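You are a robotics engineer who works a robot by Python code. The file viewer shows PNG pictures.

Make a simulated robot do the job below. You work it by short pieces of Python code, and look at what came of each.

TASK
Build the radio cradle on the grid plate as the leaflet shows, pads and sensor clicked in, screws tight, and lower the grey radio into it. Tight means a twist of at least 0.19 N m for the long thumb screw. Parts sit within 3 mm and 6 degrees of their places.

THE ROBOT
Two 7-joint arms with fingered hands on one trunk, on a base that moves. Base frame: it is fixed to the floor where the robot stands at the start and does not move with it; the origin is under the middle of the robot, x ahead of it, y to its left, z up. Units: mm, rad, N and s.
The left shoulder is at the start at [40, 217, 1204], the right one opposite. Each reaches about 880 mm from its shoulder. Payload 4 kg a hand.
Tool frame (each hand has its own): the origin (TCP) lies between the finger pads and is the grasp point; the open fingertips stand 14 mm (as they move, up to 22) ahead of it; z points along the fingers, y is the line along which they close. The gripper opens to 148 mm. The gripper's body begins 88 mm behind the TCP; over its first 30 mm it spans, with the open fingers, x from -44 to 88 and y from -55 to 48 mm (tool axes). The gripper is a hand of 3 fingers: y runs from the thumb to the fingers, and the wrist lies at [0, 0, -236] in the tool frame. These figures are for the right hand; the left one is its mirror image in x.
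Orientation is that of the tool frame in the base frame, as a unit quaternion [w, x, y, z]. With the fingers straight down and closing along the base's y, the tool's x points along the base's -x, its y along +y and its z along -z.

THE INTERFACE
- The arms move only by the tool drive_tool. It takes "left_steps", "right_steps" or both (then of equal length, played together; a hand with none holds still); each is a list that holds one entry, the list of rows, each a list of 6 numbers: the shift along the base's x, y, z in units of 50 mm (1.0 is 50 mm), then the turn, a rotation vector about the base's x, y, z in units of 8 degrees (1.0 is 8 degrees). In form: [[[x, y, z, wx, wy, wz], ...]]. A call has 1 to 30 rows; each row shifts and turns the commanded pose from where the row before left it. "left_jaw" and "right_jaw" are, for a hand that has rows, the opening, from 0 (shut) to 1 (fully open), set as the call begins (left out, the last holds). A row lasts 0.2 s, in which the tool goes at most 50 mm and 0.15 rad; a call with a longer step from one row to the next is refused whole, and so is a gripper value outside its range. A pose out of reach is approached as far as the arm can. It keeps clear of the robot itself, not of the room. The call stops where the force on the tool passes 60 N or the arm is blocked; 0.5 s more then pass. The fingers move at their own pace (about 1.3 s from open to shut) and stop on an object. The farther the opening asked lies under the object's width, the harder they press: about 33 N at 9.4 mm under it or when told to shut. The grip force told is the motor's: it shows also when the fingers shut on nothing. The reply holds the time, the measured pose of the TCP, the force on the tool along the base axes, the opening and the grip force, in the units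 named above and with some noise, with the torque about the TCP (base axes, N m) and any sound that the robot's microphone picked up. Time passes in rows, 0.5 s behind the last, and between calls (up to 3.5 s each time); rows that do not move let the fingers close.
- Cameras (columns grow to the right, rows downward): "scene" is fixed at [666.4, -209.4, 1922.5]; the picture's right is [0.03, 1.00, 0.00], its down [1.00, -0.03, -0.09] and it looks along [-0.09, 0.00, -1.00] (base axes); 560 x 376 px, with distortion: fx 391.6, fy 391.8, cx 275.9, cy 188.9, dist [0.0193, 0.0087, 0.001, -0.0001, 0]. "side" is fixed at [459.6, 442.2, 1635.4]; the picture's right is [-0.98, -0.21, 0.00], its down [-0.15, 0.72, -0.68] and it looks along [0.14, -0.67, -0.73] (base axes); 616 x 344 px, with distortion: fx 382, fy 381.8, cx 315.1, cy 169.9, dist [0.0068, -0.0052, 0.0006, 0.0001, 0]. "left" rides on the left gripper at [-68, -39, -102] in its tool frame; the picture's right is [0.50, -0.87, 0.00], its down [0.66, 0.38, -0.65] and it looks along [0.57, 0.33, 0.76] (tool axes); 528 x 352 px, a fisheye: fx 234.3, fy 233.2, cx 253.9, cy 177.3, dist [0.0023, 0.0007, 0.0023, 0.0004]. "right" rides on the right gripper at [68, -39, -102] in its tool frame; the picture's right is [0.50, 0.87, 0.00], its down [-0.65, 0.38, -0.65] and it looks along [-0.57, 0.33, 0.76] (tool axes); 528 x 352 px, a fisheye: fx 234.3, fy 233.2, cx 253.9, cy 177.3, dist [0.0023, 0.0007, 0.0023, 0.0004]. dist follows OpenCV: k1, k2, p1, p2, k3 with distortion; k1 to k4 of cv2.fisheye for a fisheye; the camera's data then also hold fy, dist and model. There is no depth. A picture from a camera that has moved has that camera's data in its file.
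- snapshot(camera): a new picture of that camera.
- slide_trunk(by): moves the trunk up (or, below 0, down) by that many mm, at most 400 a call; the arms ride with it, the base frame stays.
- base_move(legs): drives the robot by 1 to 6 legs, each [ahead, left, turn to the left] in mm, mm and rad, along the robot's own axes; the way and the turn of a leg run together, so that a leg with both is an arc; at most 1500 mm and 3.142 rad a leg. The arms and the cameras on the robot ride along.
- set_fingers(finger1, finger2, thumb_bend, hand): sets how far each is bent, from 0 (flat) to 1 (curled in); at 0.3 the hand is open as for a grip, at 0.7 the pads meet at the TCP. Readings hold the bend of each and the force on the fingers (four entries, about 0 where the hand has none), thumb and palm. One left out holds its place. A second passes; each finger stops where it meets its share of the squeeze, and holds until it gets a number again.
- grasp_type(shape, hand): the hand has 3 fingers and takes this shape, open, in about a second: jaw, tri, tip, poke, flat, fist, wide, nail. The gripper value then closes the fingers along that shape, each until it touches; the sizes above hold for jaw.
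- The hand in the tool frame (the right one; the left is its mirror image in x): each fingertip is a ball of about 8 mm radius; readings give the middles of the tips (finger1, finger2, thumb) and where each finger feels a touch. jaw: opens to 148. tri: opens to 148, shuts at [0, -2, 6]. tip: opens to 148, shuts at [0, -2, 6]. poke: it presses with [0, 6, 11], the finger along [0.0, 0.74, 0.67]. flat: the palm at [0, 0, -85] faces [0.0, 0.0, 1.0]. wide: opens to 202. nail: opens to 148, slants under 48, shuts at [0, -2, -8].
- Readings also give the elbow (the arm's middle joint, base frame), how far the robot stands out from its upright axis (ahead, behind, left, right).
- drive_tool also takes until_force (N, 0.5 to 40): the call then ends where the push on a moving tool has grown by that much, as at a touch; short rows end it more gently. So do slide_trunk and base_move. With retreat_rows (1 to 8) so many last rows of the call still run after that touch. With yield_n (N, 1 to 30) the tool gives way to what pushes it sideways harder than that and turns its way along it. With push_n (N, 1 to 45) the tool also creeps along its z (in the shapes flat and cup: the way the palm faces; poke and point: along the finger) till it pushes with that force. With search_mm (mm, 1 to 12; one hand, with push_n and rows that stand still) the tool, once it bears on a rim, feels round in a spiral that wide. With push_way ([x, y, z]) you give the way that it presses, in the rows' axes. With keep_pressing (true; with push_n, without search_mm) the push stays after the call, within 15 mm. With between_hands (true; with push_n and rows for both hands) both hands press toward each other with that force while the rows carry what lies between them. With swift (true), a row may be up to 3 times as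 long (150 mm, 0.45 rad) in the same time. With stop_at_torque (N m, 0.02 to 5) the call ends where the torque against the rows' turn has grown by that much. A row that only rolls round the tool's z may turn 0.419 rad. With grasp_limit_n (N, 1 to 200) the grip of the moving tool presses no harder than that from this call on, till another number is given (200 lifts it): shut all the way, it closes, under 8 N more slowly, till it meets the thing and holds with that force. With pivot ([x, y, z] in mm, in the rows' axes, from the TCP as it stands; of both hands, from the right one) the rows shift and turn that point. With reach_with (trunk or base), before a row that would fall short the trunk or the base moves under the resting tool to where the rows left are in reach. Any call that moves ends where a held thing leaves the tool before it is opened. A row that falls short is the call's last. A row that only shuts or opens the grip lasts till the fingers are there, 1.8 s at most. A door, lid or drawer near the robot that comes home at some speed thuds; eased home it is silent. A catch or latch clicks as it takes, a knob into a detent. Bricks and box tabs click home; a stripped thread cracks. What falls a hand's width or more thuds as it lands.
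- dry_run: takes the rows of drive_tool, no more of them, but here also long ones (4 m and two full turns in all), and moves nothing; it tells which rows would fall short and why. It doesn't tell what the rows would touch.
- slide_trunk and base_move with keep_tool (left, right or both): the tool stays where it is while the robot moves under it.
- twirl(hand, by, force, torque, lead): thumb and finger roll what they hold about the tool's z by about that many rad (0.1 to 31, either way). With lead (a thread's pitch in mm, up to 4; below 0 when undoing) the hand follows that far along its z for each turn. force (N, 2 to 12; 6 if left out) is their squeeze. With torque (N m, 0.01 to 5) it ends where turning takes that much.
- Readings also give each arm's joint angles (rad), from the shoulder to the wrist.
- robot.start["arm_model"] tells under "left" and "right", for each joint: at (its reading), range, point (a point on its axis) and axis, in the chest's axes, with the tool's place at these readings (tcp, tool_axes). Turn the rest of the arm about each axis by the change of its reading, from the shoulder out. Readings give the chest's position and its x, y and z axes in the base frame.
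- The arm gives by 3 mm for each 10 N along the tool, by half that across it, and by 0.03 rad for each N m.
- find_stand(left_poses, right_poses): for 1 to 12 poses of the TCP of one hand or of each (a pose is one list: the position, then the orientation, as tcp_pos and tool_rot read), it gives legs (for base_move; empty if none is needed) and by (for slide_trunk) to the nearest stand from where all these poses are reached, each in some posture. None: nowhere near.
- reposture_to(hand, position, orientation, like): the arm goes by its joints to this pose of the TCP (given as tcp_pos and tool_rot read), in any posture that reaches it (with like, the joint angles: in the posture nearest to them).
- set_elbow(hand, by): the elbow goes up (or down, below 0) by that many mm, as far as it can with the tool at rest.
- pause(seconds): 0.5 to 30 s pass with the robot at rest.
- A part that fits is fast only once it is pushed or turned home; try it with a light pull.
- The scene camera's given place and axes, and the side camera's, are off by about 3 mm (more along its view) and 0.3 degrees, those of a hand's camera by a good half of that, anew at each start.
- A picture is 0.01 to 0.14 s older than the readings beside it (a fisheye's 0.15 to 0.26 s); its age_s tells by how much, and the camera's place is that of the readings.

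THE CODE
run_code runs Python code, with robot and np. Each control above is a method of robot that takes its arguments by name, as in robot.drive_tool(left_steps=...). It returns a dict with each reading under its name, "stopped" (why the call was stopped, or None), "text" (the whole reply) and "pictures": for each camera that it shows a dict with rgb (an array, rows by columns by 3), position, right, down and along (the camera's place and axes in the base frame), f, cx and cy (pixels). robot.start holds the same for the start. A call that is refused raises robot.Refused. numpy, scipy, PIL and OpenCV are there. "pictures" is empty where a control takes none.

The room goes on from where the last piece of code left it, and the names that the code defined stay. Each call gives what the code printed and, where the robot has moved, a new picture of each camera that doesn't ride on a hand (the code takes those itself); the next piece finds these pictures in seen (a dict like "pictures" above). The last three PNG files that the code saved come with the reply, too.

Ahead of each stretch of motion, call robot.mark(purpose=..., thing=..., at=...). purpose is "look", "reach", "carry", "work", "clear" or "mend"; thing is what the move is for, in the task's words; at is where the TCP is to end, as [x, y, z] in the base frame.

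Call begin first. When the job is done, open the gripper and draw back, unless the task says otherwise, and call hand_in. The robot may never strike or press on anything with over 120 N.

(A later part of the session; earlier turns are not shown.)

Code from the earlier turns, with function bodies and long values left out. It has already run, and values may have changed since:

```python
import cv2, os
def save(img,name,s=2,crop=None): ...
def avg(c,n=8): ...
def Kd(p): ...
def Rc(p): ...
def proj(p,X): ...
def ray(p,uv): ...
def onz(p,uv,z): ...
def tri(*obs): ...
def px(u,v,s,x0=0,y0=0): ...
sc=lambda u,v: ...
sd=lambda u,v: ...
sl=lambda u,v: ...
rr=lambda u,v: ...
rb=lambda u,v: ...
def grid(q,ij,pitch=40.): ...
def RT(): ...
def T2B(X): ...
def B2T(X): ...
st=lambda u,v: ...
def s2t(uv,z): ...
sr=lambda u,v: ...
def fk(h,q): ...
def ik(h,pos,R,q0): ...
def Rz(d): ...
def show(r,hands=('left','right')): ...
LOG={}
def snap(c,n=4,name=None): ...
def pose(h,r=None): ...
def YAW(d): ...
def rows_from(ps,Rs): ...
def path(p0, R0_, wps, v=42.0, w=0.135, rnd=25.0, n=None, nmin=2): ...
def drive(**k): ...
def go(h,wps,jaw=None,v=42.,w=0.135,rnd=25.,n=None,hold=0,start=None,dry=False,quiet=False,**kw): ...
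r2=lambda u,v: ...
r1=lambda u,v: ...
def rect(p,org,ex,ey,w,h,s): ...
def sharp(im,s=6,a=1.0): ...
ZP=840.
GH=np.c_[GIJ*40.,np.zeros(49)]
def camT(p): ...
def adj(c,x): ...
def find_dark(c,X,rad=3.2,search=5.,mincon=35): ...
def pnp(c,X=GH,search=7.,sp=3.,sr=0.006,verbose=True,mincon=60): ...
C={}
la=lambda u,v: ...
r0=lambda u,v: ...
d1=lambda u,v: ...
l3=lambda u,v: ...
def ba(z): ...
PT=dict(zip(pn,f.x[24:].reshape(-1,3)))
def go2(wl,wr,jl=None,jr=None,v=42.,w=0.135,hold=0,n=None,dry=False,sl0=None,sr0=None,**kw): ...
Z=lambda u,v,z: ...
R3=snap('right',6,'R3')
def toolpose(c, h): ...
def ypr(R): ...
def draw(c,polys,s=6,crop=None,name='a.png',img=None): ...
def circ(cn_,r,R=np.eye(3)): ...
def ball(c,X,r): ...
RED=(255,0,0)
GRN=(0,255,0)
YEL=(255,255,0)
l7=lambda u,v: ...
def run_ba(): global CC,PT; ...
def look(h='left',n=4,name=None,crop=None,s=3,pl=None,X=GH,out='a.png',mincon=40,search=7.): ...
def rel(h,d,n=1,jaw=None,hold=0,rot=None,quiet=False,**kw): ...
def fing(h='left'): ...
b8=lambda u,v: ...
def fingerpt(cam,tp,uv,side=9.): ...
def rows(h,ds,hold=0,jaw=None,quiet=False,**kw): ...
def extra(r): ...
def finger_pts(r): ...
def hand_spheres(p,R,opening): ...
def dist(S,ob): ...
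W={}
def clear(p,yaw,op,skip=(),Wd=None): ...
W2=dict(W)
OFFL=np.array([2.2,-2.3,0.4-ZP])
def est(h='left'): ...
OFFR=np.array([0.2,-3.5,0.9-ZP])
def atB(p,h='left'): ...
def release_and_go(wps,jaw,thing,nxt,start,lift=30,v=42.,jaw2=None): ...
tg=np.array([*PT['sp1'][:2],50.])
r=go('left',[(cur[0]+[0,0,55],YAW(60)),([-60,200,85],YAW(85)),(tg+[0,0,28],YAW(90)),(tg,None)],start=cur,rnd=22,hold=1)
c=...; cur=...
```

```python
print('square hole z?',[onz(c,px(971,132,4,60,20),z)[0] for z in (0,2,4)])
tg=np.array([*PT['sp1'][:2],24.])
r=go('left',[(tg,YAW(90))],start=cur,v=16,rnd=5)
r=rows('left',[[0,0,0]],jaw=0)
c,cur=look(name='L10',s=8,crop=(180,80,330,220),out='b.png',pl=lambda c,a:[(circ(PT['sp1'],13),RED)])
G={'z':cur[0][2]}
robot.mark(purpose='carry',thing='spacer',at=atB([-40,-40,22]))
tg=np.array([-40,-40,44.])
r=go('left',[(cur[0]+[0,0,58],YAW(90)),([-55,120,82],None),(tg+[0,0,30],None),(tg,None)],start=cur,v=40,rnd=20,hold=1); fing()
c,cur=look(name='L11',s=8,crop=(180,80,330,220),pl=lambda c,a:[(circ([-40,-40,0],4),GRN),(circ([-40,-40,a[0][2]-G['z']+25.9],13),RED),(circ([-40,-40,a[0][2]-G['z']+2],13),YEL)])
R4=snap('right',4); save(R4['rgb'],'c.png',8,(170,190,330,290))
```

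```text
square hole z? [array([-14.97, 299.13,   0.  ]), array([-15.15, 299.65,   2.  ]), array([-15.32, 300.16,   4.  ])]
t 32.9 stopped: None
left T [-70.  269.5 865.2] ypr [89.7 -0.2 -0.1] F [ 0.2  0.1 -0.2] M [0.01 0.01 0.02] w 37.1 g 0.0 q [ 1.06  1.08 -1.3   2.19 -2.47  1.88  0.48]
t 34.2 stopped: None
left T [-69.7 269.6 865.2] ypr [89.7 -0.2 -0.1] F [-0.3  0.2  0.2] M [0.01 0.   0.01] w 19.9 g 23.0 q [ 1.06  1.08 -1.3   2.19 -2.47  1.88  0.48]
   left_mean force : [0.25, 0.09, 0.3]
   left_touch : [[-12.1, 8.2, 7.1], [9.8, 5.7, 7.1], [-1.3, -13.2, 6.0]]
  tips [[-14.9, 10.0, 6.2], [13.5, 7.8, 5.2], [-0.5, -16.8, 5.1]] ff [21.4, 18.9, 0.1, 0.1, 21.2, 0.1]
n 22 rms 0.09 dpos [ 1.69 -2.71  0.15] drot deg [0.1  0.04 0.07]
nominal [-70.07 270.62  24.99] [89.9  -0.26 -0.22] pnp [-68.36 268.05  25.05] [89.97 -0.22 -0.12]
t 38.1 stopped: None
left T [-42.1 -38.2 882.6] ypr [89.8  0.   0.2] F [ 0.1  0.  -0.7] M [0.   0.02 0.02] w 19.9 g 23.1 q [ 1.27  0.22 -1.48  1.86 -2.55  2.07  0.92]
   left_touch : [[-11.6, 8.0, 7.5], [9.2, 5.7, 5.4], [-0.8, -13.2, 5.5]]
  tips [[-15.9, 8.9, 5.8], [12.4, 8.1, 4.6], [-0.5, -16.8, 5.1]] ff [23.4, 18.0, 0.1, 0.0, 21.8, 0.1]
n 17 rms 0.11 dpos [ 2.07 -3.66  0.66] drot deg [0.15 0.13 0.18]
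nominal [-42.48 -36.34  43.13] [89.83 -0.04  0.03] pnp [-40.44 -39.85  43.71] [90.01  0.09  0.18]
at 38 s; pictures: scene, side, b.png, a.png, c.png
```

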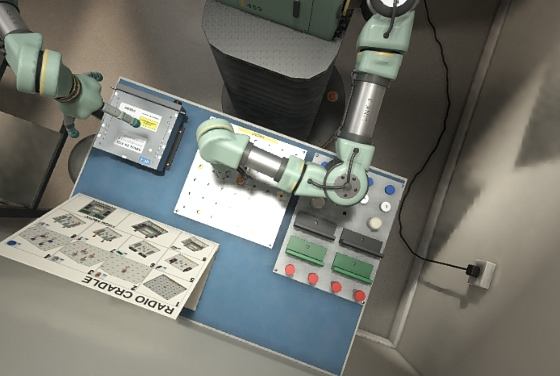

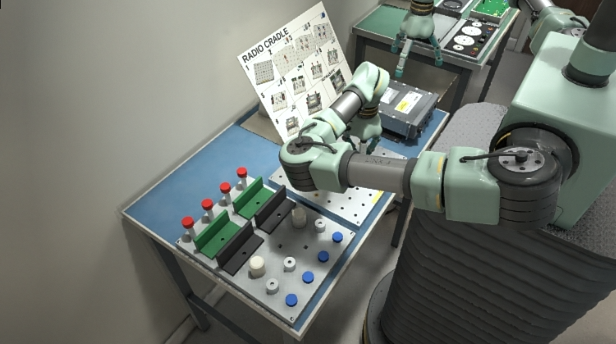

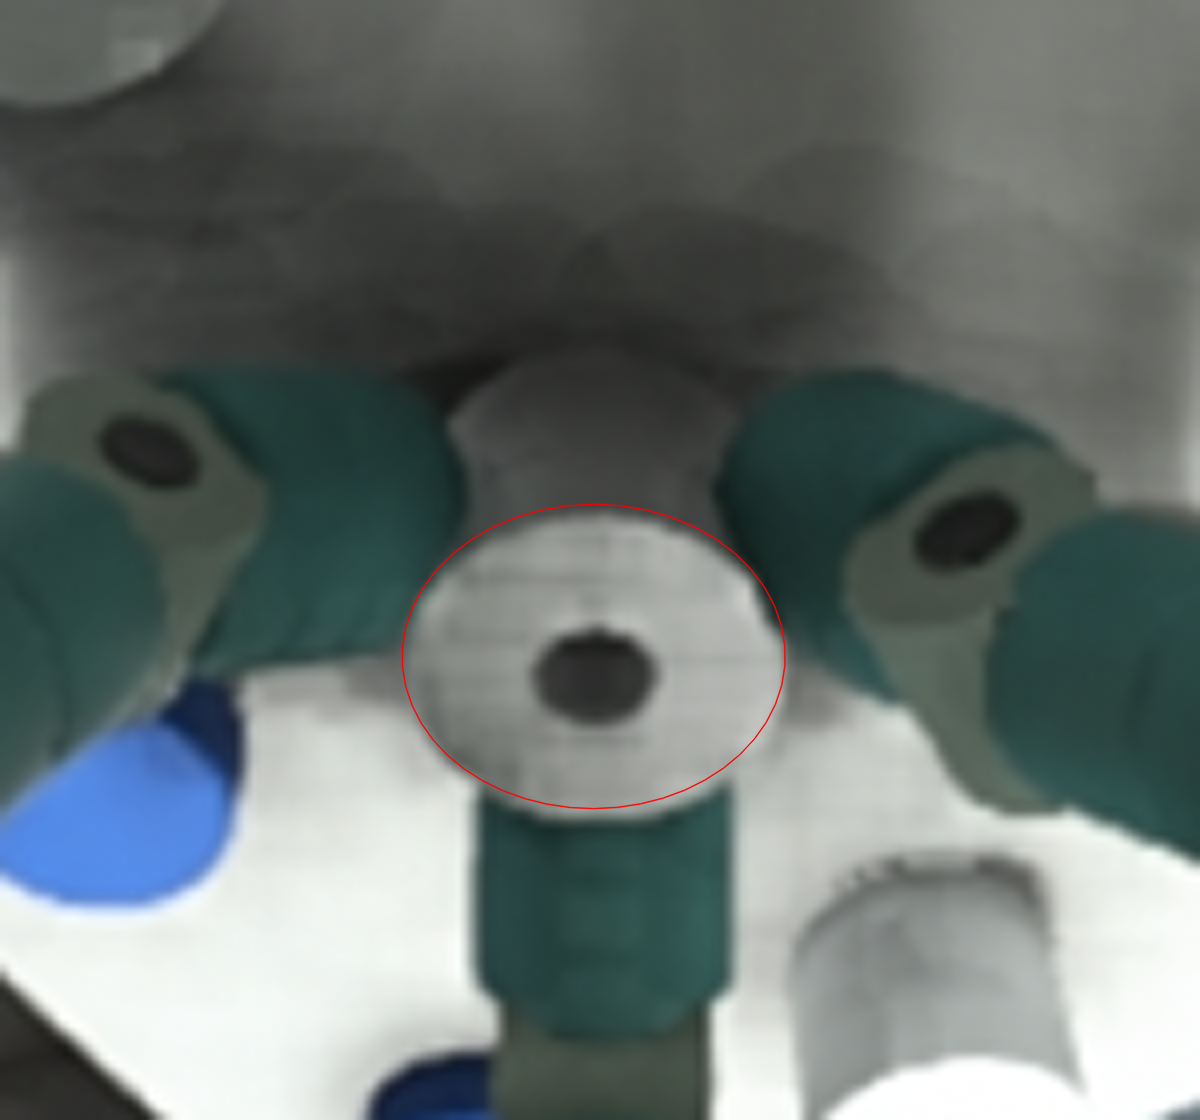

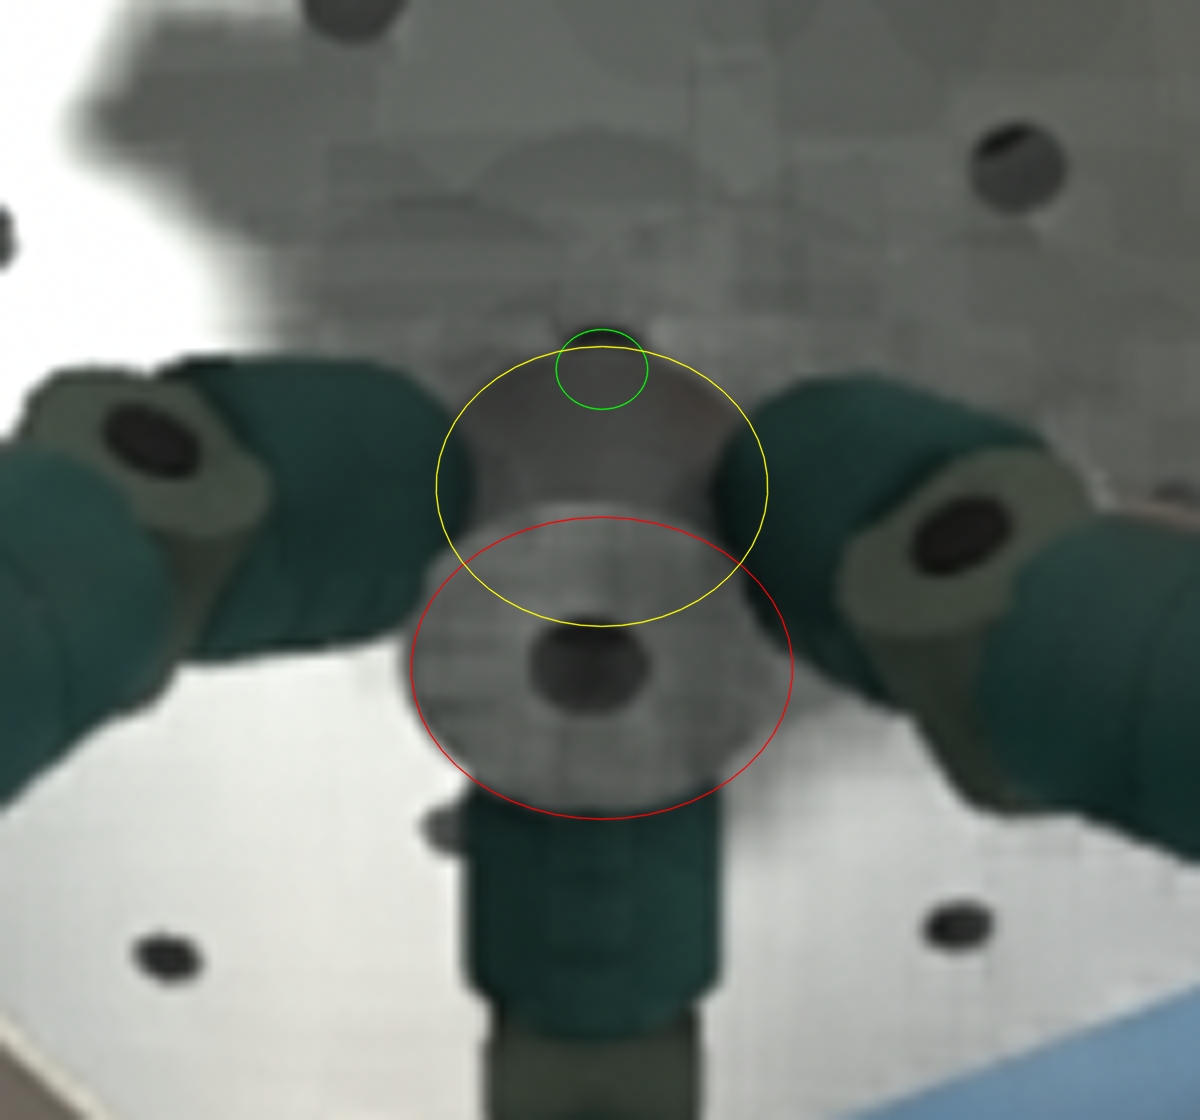

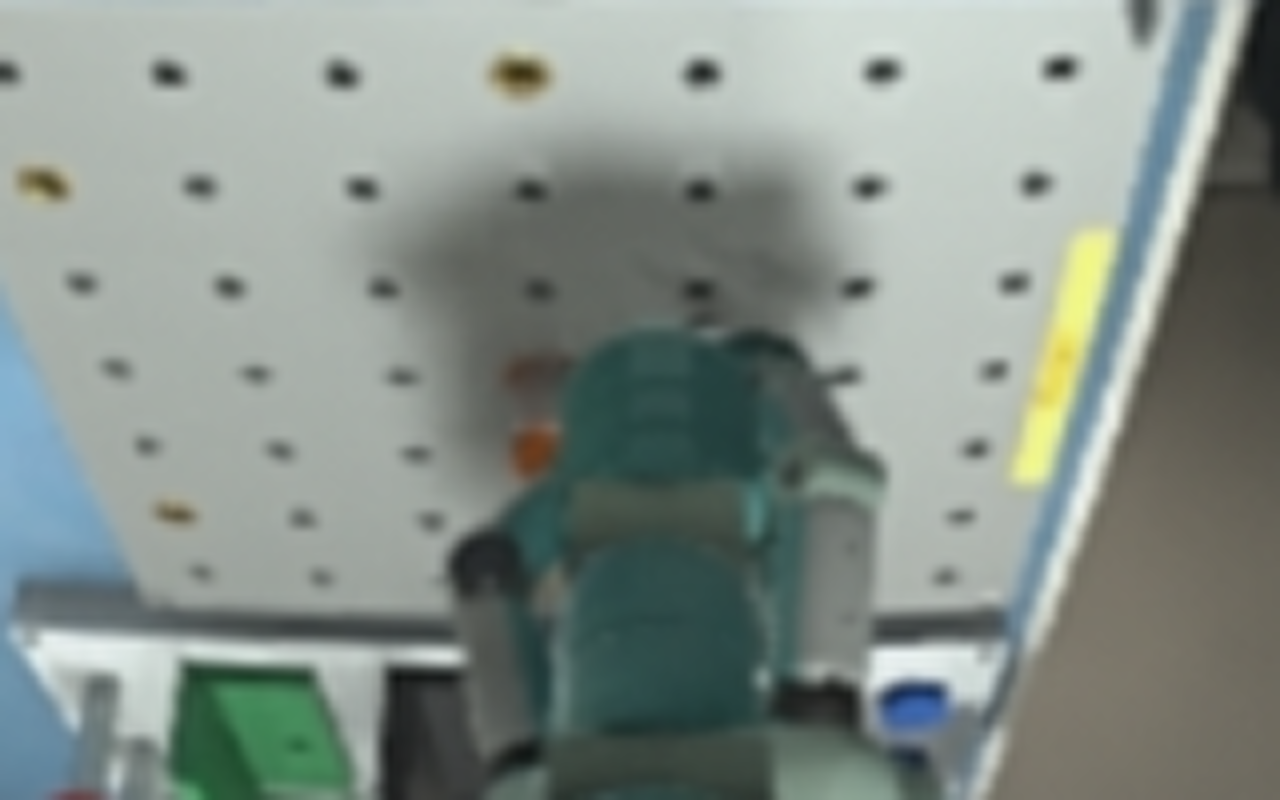

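```python
r=rows('left',[[0.3,-0.15,-4],[0,0,-3]]+[[0,0,-2.5]]*8,until_force=8); print(est()[0])
c,cur=look(name='L12',s=8,crop=(180,80,330,220),pl=lambda c,a:[(circ([-40,-40,23.9],13),RED),(circ([-40,-40,0],13),YEL)])
```

```text
t 40.8 stopped: stopped in row 10 (left hand): the force on the tool changed by as much as was asked; the commanded pose now lies on the row's line, as far along as the tool got
left T [-41.4 -37.3 862.2] ypr [89.7  0.   0.2] F [-1.1 -1.   1.7] M [-0.03 -0.   -0.01] w 20.3 g 33.0 q [ 1.27  0.22 -1.54  1.84 -2.52  1.98  0.96]
   left_touch : [[-13.1, 7.1, 6.0], [8.4, 5.8, 6.2], [-1.0, -13.3, 6.6]]
   stopped in row 10 (left hand) : the force on the tool changed by as much as was asked; the commanded pose now lies on the row's line, as far along as the tool got
  tips [[-15.6, 9.2, 4.8], [12.4, 8.1, 4.6], [-0.5, -16.8, 5.1]] ff [32.8, 25.7, 0.0, 0.0, 30.7, 0.0]
[-39.16 -39.65  22.6 ]
n 16 rms 0.43 dpos [ 2.06 -3.18 -0.26] drot deg [-0.04  0.23  0.14]
nominal [-41.22 -36.39  23.54] [89.84 -0.11  0.24] pnp [-39.4  -39.74  23.49] [89.98  0.12  0.2 ]
at 41 s; pictures: scene, side, a.png
```

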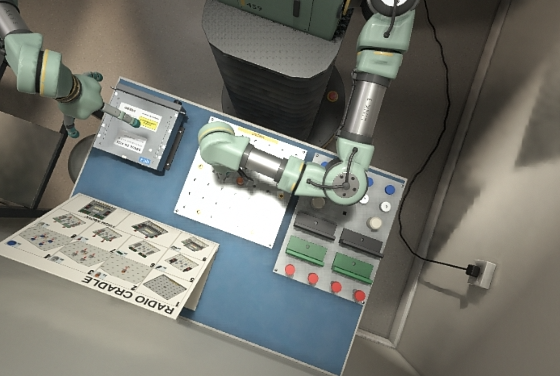

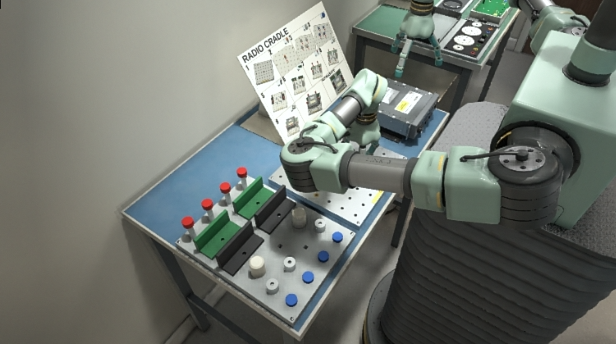

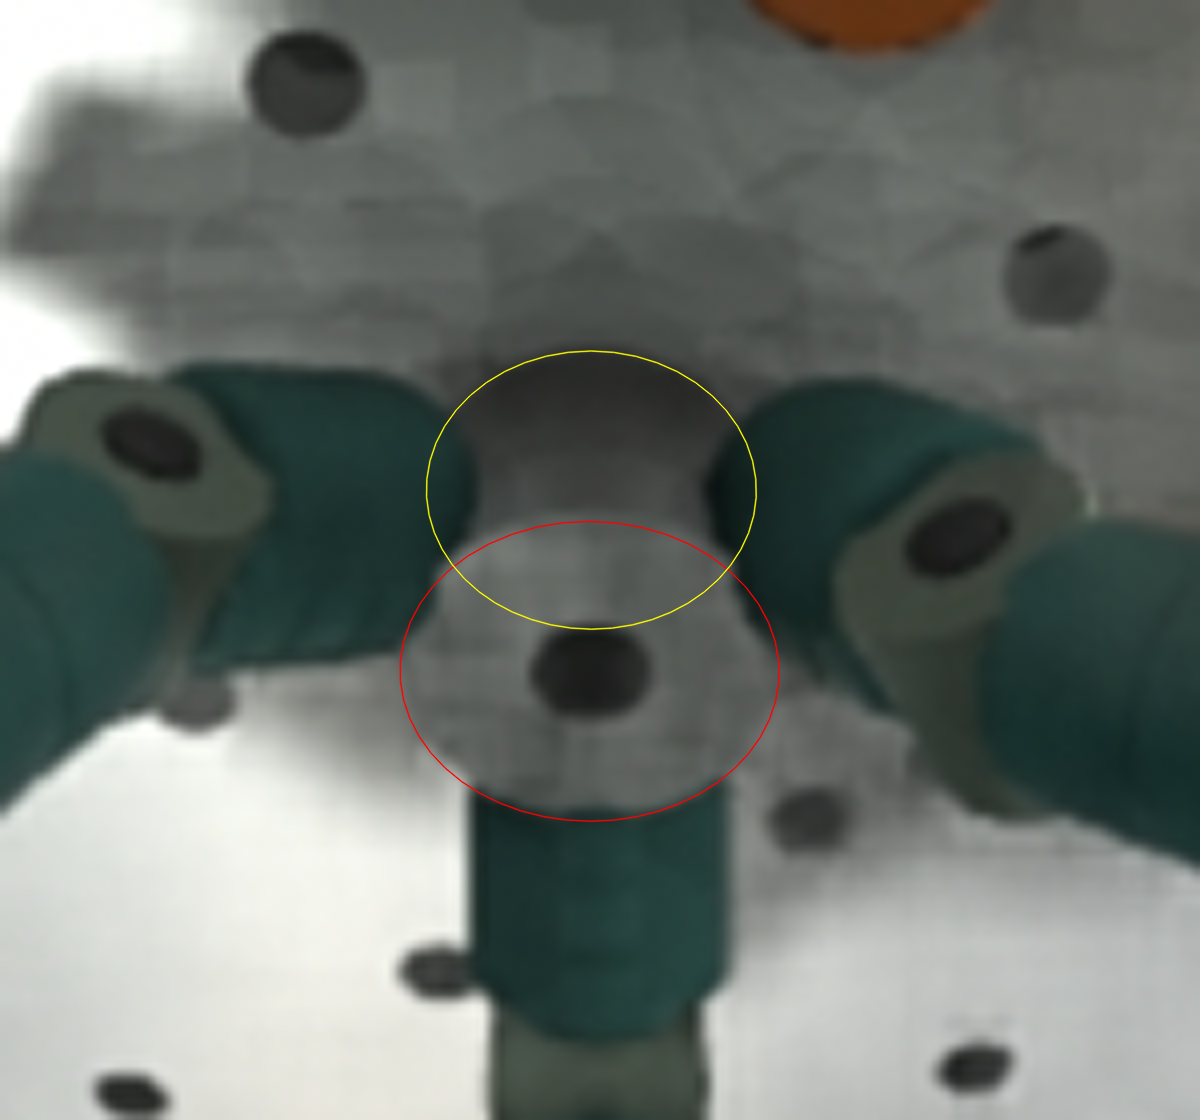

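```python
def hole_at(c,X,rad=4.,search=4.):
    g=c['rgb'].astype(np.float32).mean(2); s=5; Wd=int((search+9)*s); a,b=np.meshgrid(np.arange(-Wd,Wd+1)/s,np.arange(-Wd,Wd+1)/s); rr_=np.hypot(a,b)
    k=int((rad+3)*s); ker=rr_[Wd-k:Wd+k+1,Wd-k:Wd+k+1]; tpl=cv2.GaussianBlur((ker>rad).astype(np.float32),(0,0),s*0.4)
    uv=proj(c,np.c_[X[0]+a.ravel(),X[1]+b.ravel(),np.full(a.size,X[2])]).reshape(a.shape+(2,)).astype(np.float32)
    im=cv2.remap(g,uv[...,0],uv[...,1],cv2.INTER_CUBIC,borderMode=cv2.BORDER_REPLICATE)
    m=cv2.matchTemplate(im,tpl,cv2.TM_CCOEFF_NORMED); cy=m.shape[0]//2
    yy,xx=np.mgrid[:m.shape[0],:m.shape[1]]; m=np.where(np.hypot(yy-cy,xx-cy)<=search*s,m,-1); iy,ix=np.unravel_index(m.argmax(),m.shape)
    return np.array([(ix-cy)/s,(iy-cy)/s]),float(m[iy,ix])
print('check on seated',hole_at(c,[-40,-40,23.9]),hole_at(C['L11'],[-40,-40,43.71-25.05+25.9]))
def letgo(thing,op):
    robot.mark(purpose='clear',thing=thing,at=atB(est()[0]))
    r=rows('left',[[0,0,0]],jaw=op/148,quiet=True)
    return look(out=None)
CNT=[12]
def nm(): CNT[0]+=1; return 'L%d'%CNT[0]
def spacer(n,t,yp,yt,zc=82):
    c,cur=letgo('spacer',36)
    tg=np.array([*PT[n][:2],50.])
    robot.mark(purpose='reach',thing='spacer',at=atB([*tg[:2],24]))
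    r=go('left',[(cur[0]+[0,0,50],None),(tg+[0,0,30],YAW(yp)),(tg,None)],start=cur,rnd=22,hold=1)
    c,cur=look(name=nm(),out=None); d,s=hole_at(c,PT[n]); print('spacer off',d,s)
    assert s>0.7 and np.linalg.norm(d)<2.5
    tg=np.array([*(PT[n][:2]+d*0.7),24.])
    r=go('left',[(tg,YAW(yp))],start=cur,v=16,rnd=5); assert np.linalg.norm(r['left_force'])<3
    r=rows('left',[[0,0,0]],jaw=0); assert 17<r['left_width']<24
    c,cur=look(name=nm(),out=None); G['z']=cur[0][2]
    robot.mark(purpose='carry',thing='spacer',at=atB([*t,22]))
    tg=np.array([*t,44.])
    r=go('left',[(cur[0]+[0,0,zc-24],None),(np.r_[tg[:2],zc-6],YAW(yt)),(tg,None)],start=cur,v=40,rnd=20,hold=1)
    c,cur=look(name=nm(),s=8,crop=(180,80,330,220),out='b.png',pl=lambda c,a:[(circ([*t,0],4),GRN),(circ([*t,a[0][2]-G['z']+25.9],13),RED),(circ([*t,a[0][2]-G['z']+2],13),YEL)])
    d,s=hole_at(c,[*t,cur[0][2]-G['z']+25.9]); e=cur[0][:2]-t; print('top off',d,s,'tcp off',e)
    assert s>0.7 and np.linalg.norm(d)<3
    k=-(d+e)/2
    r=rows('left',[[k[0],k[1],-4],[0,0,-3]]+[[0,0,-2.5]]*8,until_force=8); print(est()[0],'seat at',G['z']-2)
    c,cur=look(name=nm(),s=8,crop=(180,80,330,220),pl=lambda c,a:[(circ([*t,23.9],13),RED),(circ([*t,0],13),YEL)])
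    print('seated off',hole_at(c,[*t,23.9]))
spacer('sp2',(-40,40),90,90)
```

```text
check on seated (array([0.4, 0.6]), 0.9562019109725952) (array([-0.2,  1.2]), 0.9427216649055481)
n 17 rms 0.38 dpos [ 2.3  -2.1  -0.18] drot deg [ 0.07 -0.01  0.16]
nominal [-42.55 -36.54  23.2 ] [89.89  0.07  0.05] pnp [-40.05 -38.62  22.92] [90.05  0.07  0.12]
t 45.8 stopped: None
left T [-69.7 332.5 887.4] ypr [89.8  0.   0.2] F [-0.1  0.9  0.1] M [-0.02 -0.04 -0.01] w 37.4 g 0.1 q [ 1.28  1.24 -1.5   2.13 -2.3   1.74  0.37]
n 15 rms 0.06 dpos [ 0.73 -1.48  0.32] drot deg [-0.05  0.02  0.13]
nominal [-69.31 332.18  47.11] [89.93 -0.01  0.15] pnp [-68.48 330.52  47.5 ] [90.06  0.01  0.1 ]
spacer off [-0.2 -0.6] 0.9567635655403137
t 47.0 stopped: None
left T [-69.1 334.6 866.7] ypr [89.8  0.   0.2] F [-0.3 -0.  -0.2] M [ 0.   -0.01 -0.01] w 37.4 g 0.0 q [ 1.23  1.23 -1.51  2.11 -2.32  1.69  0.39]
t 48.5 stopped: None
left T [-68.9 334.5 866.3] ypr [89.8  0.   0.2] F [-0.2  0.9  0.9] M [ 0.02 -0.03 -0.03] w 20.3 g 23.1 q [ 1.23  1.23 -1.51  2.11 -2.32  1.68  0.39]
   left_mean force : [0.07, 0.21, 0.48]
   left_touch : [[-11.5, 8.3, 7.2], [10.5, 4.6, 6.3], [-0.9, -11.0, 5.9]]
  tips [[-15.2, 10.4, 6.5], [14.3, 6.9, 5.8], [-0.3, -15.8, 5.6]] ff [21.3, 19.1, 0.1, 0.0, 20.3, 0.0]
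n 12 rms 0.1 dpos [ 1.71 -1.82 -0.14] drot deg [0.01 0.03 0.18]
nominal [-69.21 333.27  26.48] [89.87 -0.01  0.1 ] pnp [-67.35 331.35  26.35] [90.05  0.02  0.11]
t 52.5 stopped: None
left T [-40.1  44.  884.4] ypr [89.4 -0.  -0.2] F [0.8 0.3 0.4] M [ 0.01 -0.02 -0.01] w 20.3 g 22.5 q [ 1.3   0.44 -1.51  2.01 -2.48  1.98  0.9 ]
   left_touch : [[-11.9, 7.7, 6.5], [8.6, 6.4, 6.3], [-1.2, -12.0, 5.7]]
n 23 rms 0.23 dpos [ 2.2  -2.12  1.32] drot deg [0.14 0.17 0.2 ]
nominal [-41.27  43.01  43.38] [89.34 -0.19 -0.27] pnp [-39.14  41.    44.65] [89.54 -0.03 -0.13]
top off [-0.6  1.8] 0.9724048376083374 tcp off [0.86 1.  ]
t 55.2 stopped: stopped in row 10 (left hand): the force on the tool changed by as much as was asked; the commanded pose now lies on the row's line, as far along as the tool got
left T [-39.9  40.7 865. ] ypr [89.4 -0.1 -0.1] F [2.1 1.6 2.4] M [0.07 0.02 0.  ] w 20.9 g 32.6 q [ 1.26  0.43 -1.53  1.99 -2.5   1.96  0.9 ]
   left_touch : [[-11.8, 9.6, 5.8], [8.5, 6.7, 4.7], [-1.4, -10.8, 4.9]]
   stopped in row 10 (left hand) : the force on the tool changed by as much as was asked; the commanded pose now lies on the row's line, as far along as the tool got
  tips [[-16.6, 9.7, 4.7], [12.8, 9.6, 5.1], [0.8, -14.6, 4.7]] ff [38.4, 27.0, 0.0, 0.1, 29.7, 0.0]
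[-37.67  38.38  25.4 ] seat at 24.348026881998635
n 24 rms 0.42 dpos [ 2.12 -2.14 -1.04] drot deg [0.13 0.06 0.13]
nominal [-40.87  41.37  25.51] [89.41 -0.01 -0.1 ] pnp [-38.7   39.36  24.36] [89.54  0.05  0.03]
seated off (array([-1.2, -0.4]), 0.9549999237060547)
at 55 s; pictures: scene, side, b.png, a.png
```

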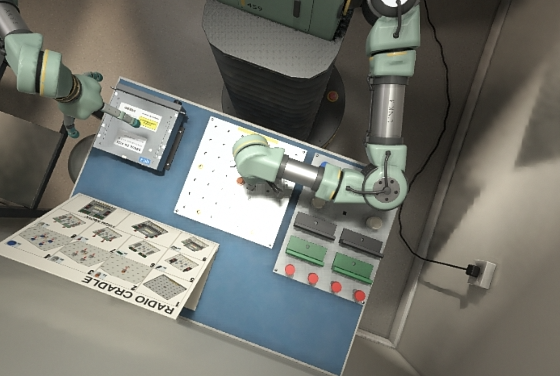

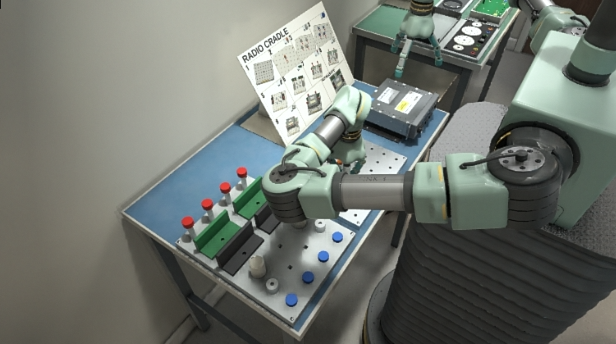

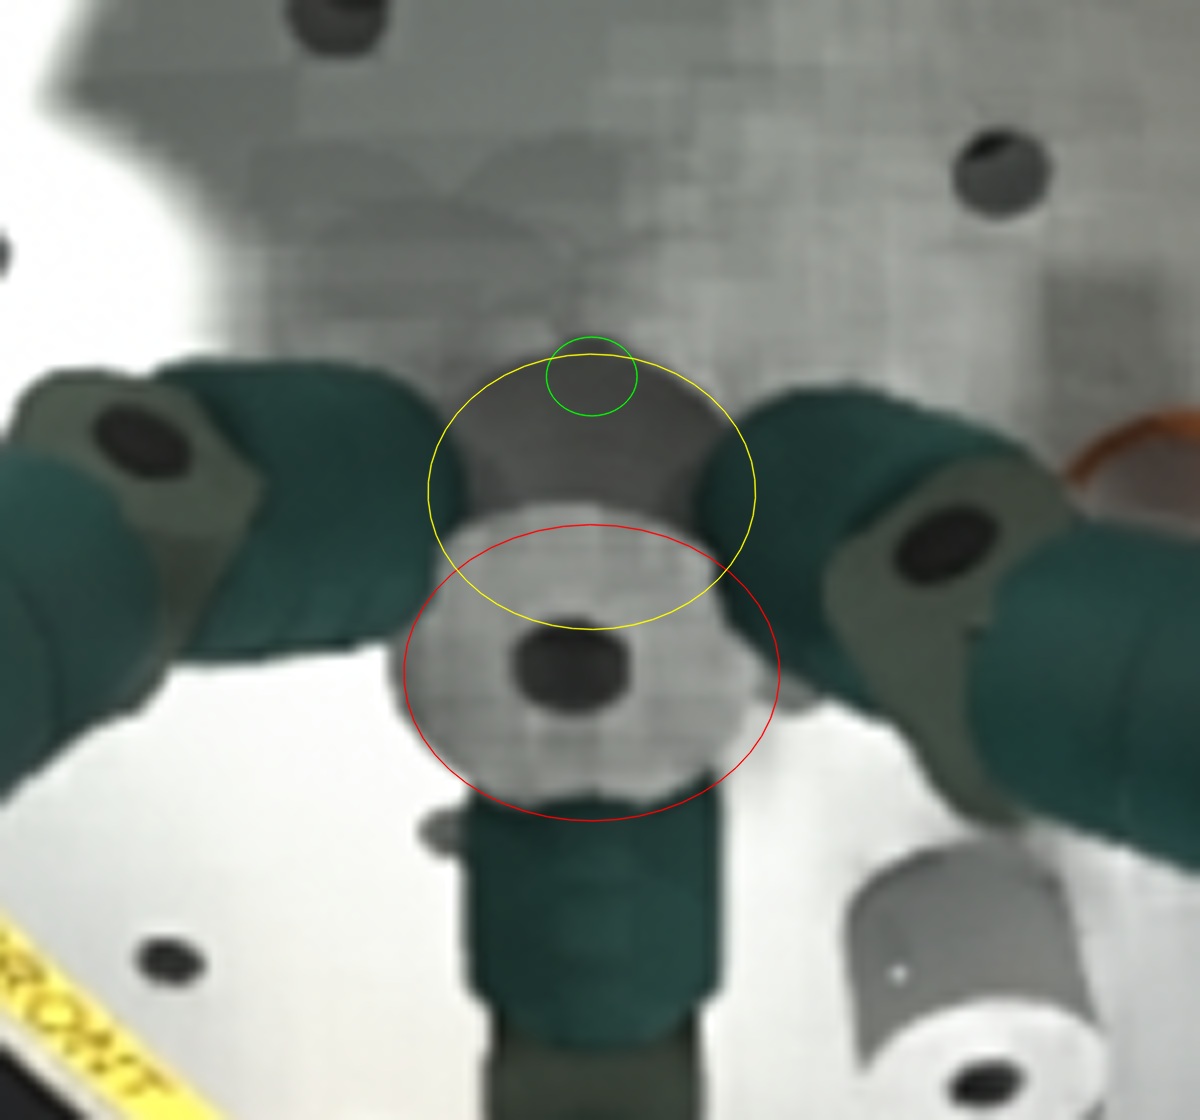

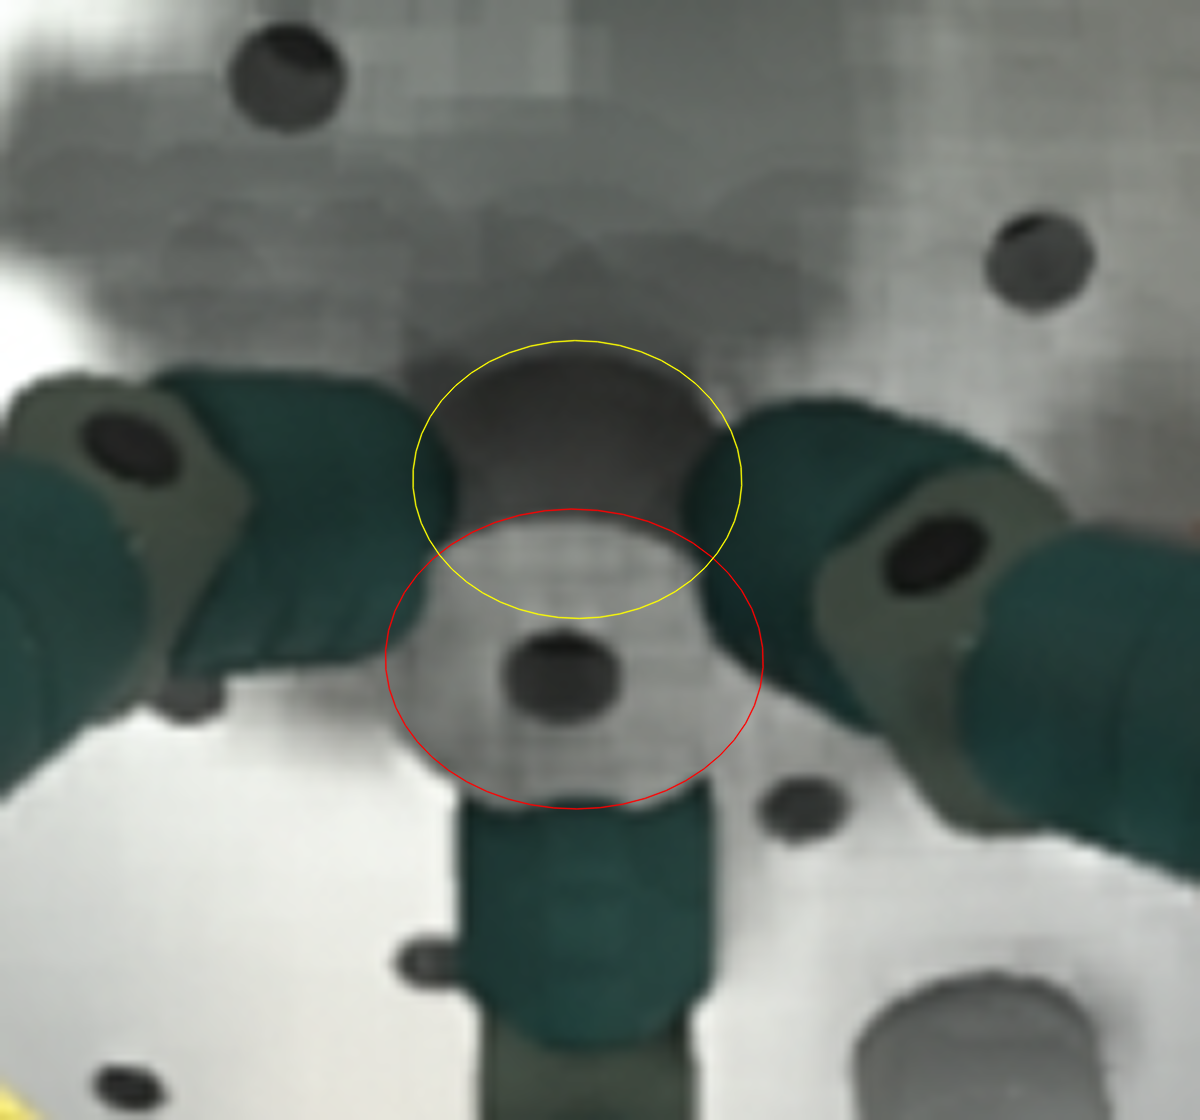

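```python
def find_dark(c,X,rad=4.0,search=5.,mincon=35):
    g=c['rgb'].astype(np.float32)[...,:2].mean(2); out=[]
    s=4; W_=int((search+9)*s); a,b=np.meshgrid(np.arange(-W_,W_+1)/s,np.arange(-W_,W_+1)/s); rr_=np.hypot(a,b)
    k=int(6.2*s); ker=rr_[W_-k:W_+k+1,W_-k:W_+k+1]
    for n,x in enumerate(X):
        u0=proj(c,x)[0]
        if not(6<u0[0]<g.shape[1]-7 and 6<u0[1]<g.shape[0]-7): continue
        dd=np.linalg.norm(x-c['position']); tpl=cv2.GaussianBlur((ker>rad).astype(np.float32),(0,0),s*max(0.4,0.8*dd/234))
        uv=proj(c,np.c_[x[0]+a.ravel(),x[1]+b.ravel(),np.full(a.size,x[2])]).reshape(a.shape+(2,)).astype(np.float32)
        im=cv2.remap(g,uv[...,0],uv[...,1],cv2.INTER_CUBIC,borderMode=cv2.BORDER_REPLICATE)
        m=cv2.matchTemplate(im,tpl,cv2.TM_CCOEFF_NORMED); cy=m.shape[0]//2
        yy,xx=np.mgrid[:m.shape[0],:m.shape[1]]; m2=np.where(np.hypot(yy-cy,xx-cy)<=search*s,m,-1)
        iy,ix=np.unravel_index(m2.argmax(),m.shape); sub=im[iy:iy+2*k+1,ix:ix+2*k+1]
        con=sub[ker>5].mean()-sub[ker<2].mean()
        if m[iy,ix]<0.88 or con<mincon: continue
        dx=0.5*(m[iy,ix-1]-m[iy,ix+1])/(m[iy,ix-1]-2*m[iy,ix]+m[iy,ix+1]); dy=0.5*(m[iy-1,ix]-m[iy+1,ix])/(m[iy-1,ix]-2*m[iy,ix]+m[iy+1,ix])
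        out.append((n,proj(c,[x[0]+(ix+dx-cy)/s,x[1]+(iy+dy-cy)/s,x[2]])[0],m[iy,ix],con))
    return out
for n in ['L2','L6','L7','L8','L11','L12','L15','L16']:
    print(n,end=' '); c=pnp(camT(LOG[n]),mincon=25); print('    ',toolpose(c,'left')[0],toolpose(C[n],'left')[0])
print(hole_at(c,[-40,40,23.9]))
def look(h='left',n=4,name=None,crop=None,s=3,pl=None,X=GH,out='a.png',mincon=25,search=7.):
    p=snap(h,n,name); c=camT(p); c=adj(c,np.r_[(OFFL if h=='left' else OFFR)+[0,0,ZP],0,0,0.002*(h=='left')]); nom=toolpose(c,h)
    try:
        c2=pnp(c,X,mincon=mincon,search=4.,sp=1.0,sr=0.003,verbose=False); a=toolpose(c2,h)
        idx,uv=c2['obs']; print('  see: n',len(idx),'rms',(proj(c2,X[idx])-uv).std().round(2),'d',c2['x'][:3].round(1),'tcp',a[0].round(2),ypr(a[1]).round(2))
    except Exception as e: print('  no pnp',e,'nominal',nom[0],ypr(nom[1])); c2=c; a=nom
    if name: C[name]=c2
    if out: draw(c2,pl(c2,a) if pl else [],s,crop,out)
    return c2,a
for k in ('sp1','sp2'): W.pop(k)
W['A']=('c',-40,-40,13,24); W['B']=('c',-40,40,13,24)
print([(y,clear([*PT['sp0'][:2],24],y,37,('sp0',))) for y in range(35,76,5)])
print([(y,clear([*PT['sp3'][:2],24],y,37,('sp3',))) for y in range(-15,21,5)])
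```

```text
L2 n 36 rms 0.08 dpos [ 2.77 -1.85  0.39] drot deg [-0.03  0.01  0.11]
     [-17.21 300.34  75.53] [-16.82 300.93  75.39]
L6 n 25 rms 0.15 dpos [ 1.63 -2.29 -0.17] drot deg [-0.03 -0.12  0.19]
     [ 0.67 -0.05 27.71] [ 0.68 -0.04 27.75]
L7 n 25 rms 0.15 dpos [ 2.81 -2.66  0.82] drot deg [ 0.27 -0.17  0.15]
     [-0.28 -1.61 17.01] [-0.33 -1.5  17.03]
L8 n 23 rms 0.16 dpos [ 2.14 -2.28  0.14] drot deg [0.01 0.07 0.12]
     [-0.38 -2.2  17.28] [-0.43 -2.11 17.31]
L11 n 19 rms 0.11 dpos [ 1.97 -3.72  0.67] drot deg [0.16 0.11 0.18]
     [-40.49 -39.89  43.69] [-40.44 -39.85  43.71]
L12 n 18 rms 0.15 dpos [ 2.07 -3.33 -0.24] drot deg [-0.    0.23  0.13]
     [-39.41 -39.82  23.46] [-39.4  -39.74  23.49]
L15 n 24 rms 0.11 dpos [ 2.13 -2.12  1.28] drot deg [0.14 0.16 0.2 ]
     [-39.18  41.    44.61] [-39.14  41.    44.65]
L16 n 24 rms 0.12 dpos [ 1.99 -2.22 -1.04] drot deg [0.14 0.03 0.14]
     [-38.78  39.31  24.33] [-38.7   39.36  24.36]
(array([-1.2, -0.4]), 0.9552751779556274)
[(35, (3.7, 'pad0')), (40, (4.2, 'pad0')), (45, (5.0, 'pad0')), (50, (6.2, 'pad0')), (55, (7.6, 'pad0')), (60, (9.3, 'pad0')), (65, (6.6, 'post0')), (70, (2.7, 'post0')), (75, (-1.2, 'post0'))]
[(-15, (2.0, 'post1')), (-10, (5.9, 'post1')), (-5, (9.8, 'post1')), (0, (9.9, 'pad3')), (5, (8.2, 'pad3')), (10, (6.6, 'pad3')), (15, (5.4, 'pad3')), (20, (4.5, 'pad3'))]
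at 55 s; pictures: none, as the robot has not moved
```

```python
def spacer(n,t,yp,yt,zc=84,via=None):
    c,cur=letgo('spacer',36)
    tg=np.array([*PT[n][:2],50.])
    robot.mark(purpose='reach',thing='spacer',at=atB([*tg[:2],24]))
    r=go('left',[(cur[0]+[0,0,55],None),(tg+[0,0,32],YAW(yp)),(tg,None)],start=cur,rnd=22,hold=1)
    c,cur=look(name=nm(),out=None); d,s=hole_at(c,PT[n]); print('spacer off',d,s)
    assert s>0.7 and np.linalg.norm(d)<2.5
    tg=np.array([*(PT[n][:2]+d*0.7),23.])
    r=go('left',[(tg,YAW(yp))],start=cur,v=16,rnd=5); assert np.linalg.norm(r['left_force'])<3
    r=rows('left',[[0,0,0]],jaw=0); assert 17<r['left_width']<24
    c,cur=look(name=nm(),out=None); G['z']=cur[0][2]
    robot.mark(purpose='carry',thing='spacer',at=atB([*t,22]))
    tg=np.array([*t,43.])
    r=go('left',[(cur[0]+[0,0,zc-24],None)]+([(via,None)] if via else [])+[(np.r_[tg[:2],zc-4],YAW(yt)),(tg,None)],start=cur,v=40,rnd=20,hold=1)
    c,cur=look(name=nm(),s=8,crop=(180,80,330,220),out='b.png',pl=lambda c,a:[(circ([*t,0],4),GRN),(circ([*t,a[0][2]-G['z']+25.9],13),RED),(circ([*t,a[0][2]-G['z']+2],13),YEL)])
    d,s=hole_at(c,[*t,cur[0][2]-G['z']+25.9]); e=cur[0][:2]-t; print('top off',d,s,'tcp off',e)
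    assert s>0.7 and np.linalg.norm(d)<3
    k=-(d+e)/2
    r=rows('left',[[k[0],k[1],-4],[0,0,-3]]+[[0,0,-2.5]]*8,until_force=8); print(est()[0],'seat at',G['z']-2)
    c,cur=look(name=nm(),s=8,crop=(180,80,330,220),pl=lambda c,a:[(circ([*t,23.9],13),RED),(circ([*t,0],13),YEL)])
    print('seated off',hole_at(c,[*t,23.9]))
spacer('sp0',(40,-40),58,58,via=[-45,110,86])
```

```text
see: n 23 rms 0.16 d [-0.3  0.9 -0.7] tcp [-40.73  39.51  24.14] [89.57 -0.03 -0.07]
t 59.4 stopped: None
left T [-68.3 206.1 889.9] ypr [58.   0.  -0.2] F [0.1 0.2 1.1] M [0.01 0.02 0.03] w 35.5 g 0.0 q [ 1.38  0.93 -1.61  2.23 -2.35  1.79  0.2 ]
  see: n 26 rms 0.06 d [ 0.5 -1.  -0.1] tcp [-65.93 204.71  50.32] [58.02 -0.14 -0.1 ]
spacer off [0. 0.] 0.9609405994415283
t 60.9 stopped: None
left T [-69.9 209.9 862.2] ypr [58.   0.   0.4] F [ 0.3 -0.2 -0.7] M [-0.03 -0.01  0.02] w 35.5 g 0.1 q [ 1.32  0.92 -1.64  2.21 -2.4   1.75  0.22]
t 62.2 stopped: None
left T [-68.5 208.9 862.2] ypr [58.   0.1  0.1] F [ 1.5  0.5 -0.1] M [ 0.02 -0.06  0.02] w 21.3 g 33.1 q [ 1.32  0.92 -1.64  2.21 -2.4   1.74  0.22]
   left_mean force : [0.77, -0.22, 0.22]
   left_touch : [[-11.7, 7.5, 4.3], [11.4, 5.9, 4.7], [-0.1, -11.3, 4.9]]
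  tips [[-14.6, 9.9, 4.8], [15.1, 9.0, 4.8], [-0.4, -15.6, 5.7]] ff [29.0, 28.3, 0.0, 0.1, 31.5, 0.0]
  see: n 19 rms 0.09 d [ 0.4  0.6 -0.2] tcp [-66.83 206.98  22.18] [58.07  0.09  0.26]
t 65.8 stopped: None
left T [ 37.6 -39.6 883.4] ypr [58.   0.1 -0.1] F [ 1.1  0.4 -0.5] M [ 0.01  0.01 -0.01] w 20.6 g 22.9 q [ 1.4   0.18 -1.6   1.55 -2.31  1.82  0.25]
   left_touch : [[-11.3, 6.4, 5.7], [11.3, 7.8, 5.0], [-0.4, -11.3, 5.1]]
  see: n 22 rms 0.16 d [0.  0.1 0.1] tcp [ 39.28 -41.3   43.39] [58.07  0.13 -0.02]
top off [-3.6 -1.4] 0.9163141846656799 tcp off [-0.72 -1.3 ]
Traceback (most recent call last):
  File "code26", line 23, in <module>
    spacer('sp0',(40,-40),58,58,via=[-45,110,86])
    ~~~~~~^^^^^^^^^^^^^^^^^^^^^^^^^^^^^^^^^^^^^^^
  File "code26", line 18, in spacer
    assert s>0.7 and np.linalg.norm(d)<3
           ^^^^^^^^^^^^^^^^^^^^^^^^^^^^^
AssertionError
at 66 s; pictures: scene, side, b.png
```

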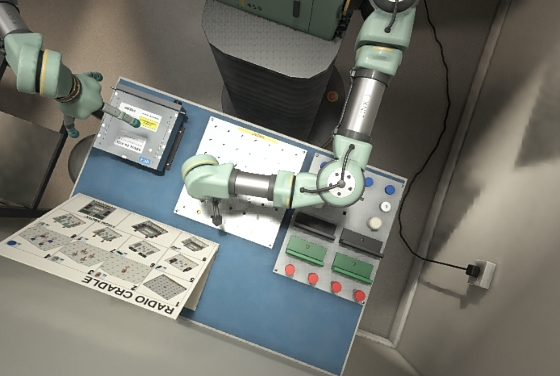

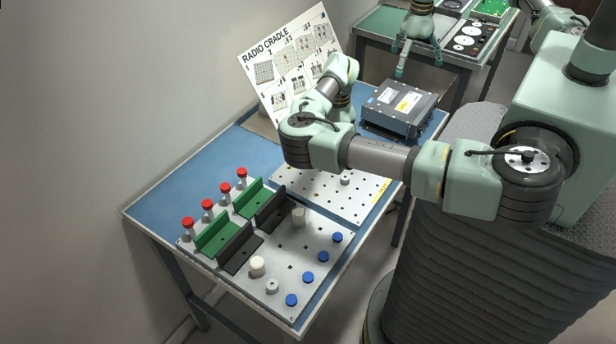

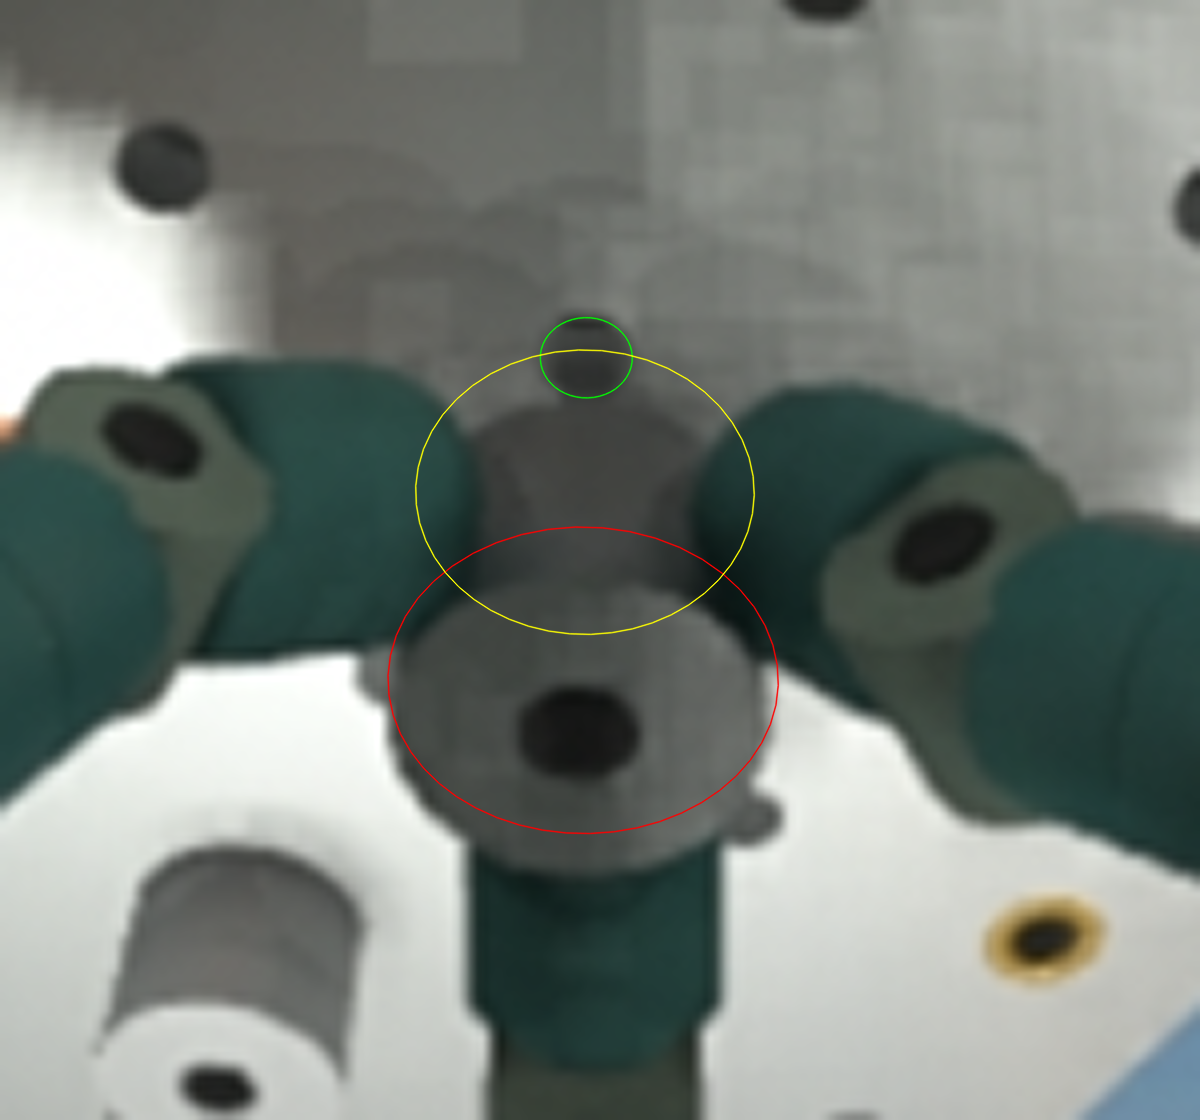

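```python
t=(40,-40); c=C['L%d'%CNT[0]]; cur=toolpose(c,'left'); zt=cur[0][2]-G['z']+25.9
CR=pnp(camT(R3),mincon=25)
def rview(pl,crop=(170,190,330,290),s=10,out='c.png'):
    p=snap('right',6); cr=dict(CR); cr['rgb']=p['rgb']; draw(cr,pl,s,crop,out); return cr
cr=rview([(circ([*t,zt],13),RED),(circ([*t,zt-24],13),YEL),(circ([*t,0],4),GRN)],crop=(190,205,260,260),s=18)
cg=C['L%d'%(CNT[0]-1)]; draw(cg,[(circ(PT['sp0'],13),RED),(circ([*PT['sp0'][:2],2],13),YEL)],8,(180,80,330,220),'a.png')
print(hole_at(cg,PT['sp0'],search=6),hole_at(c,[*t,zt],search=6))
```

```text
n 40 rms 0.09 dpos [ 0.58 -2.96  1.02] drot deg [ 0.06  0.15 -0.01]
(array([-1.6,  0.2]), 0.9466243386268616) (array([-3.6, -1.4]), 0.9163148403167725)
at 66 s; pictures: c.png, a.png
```

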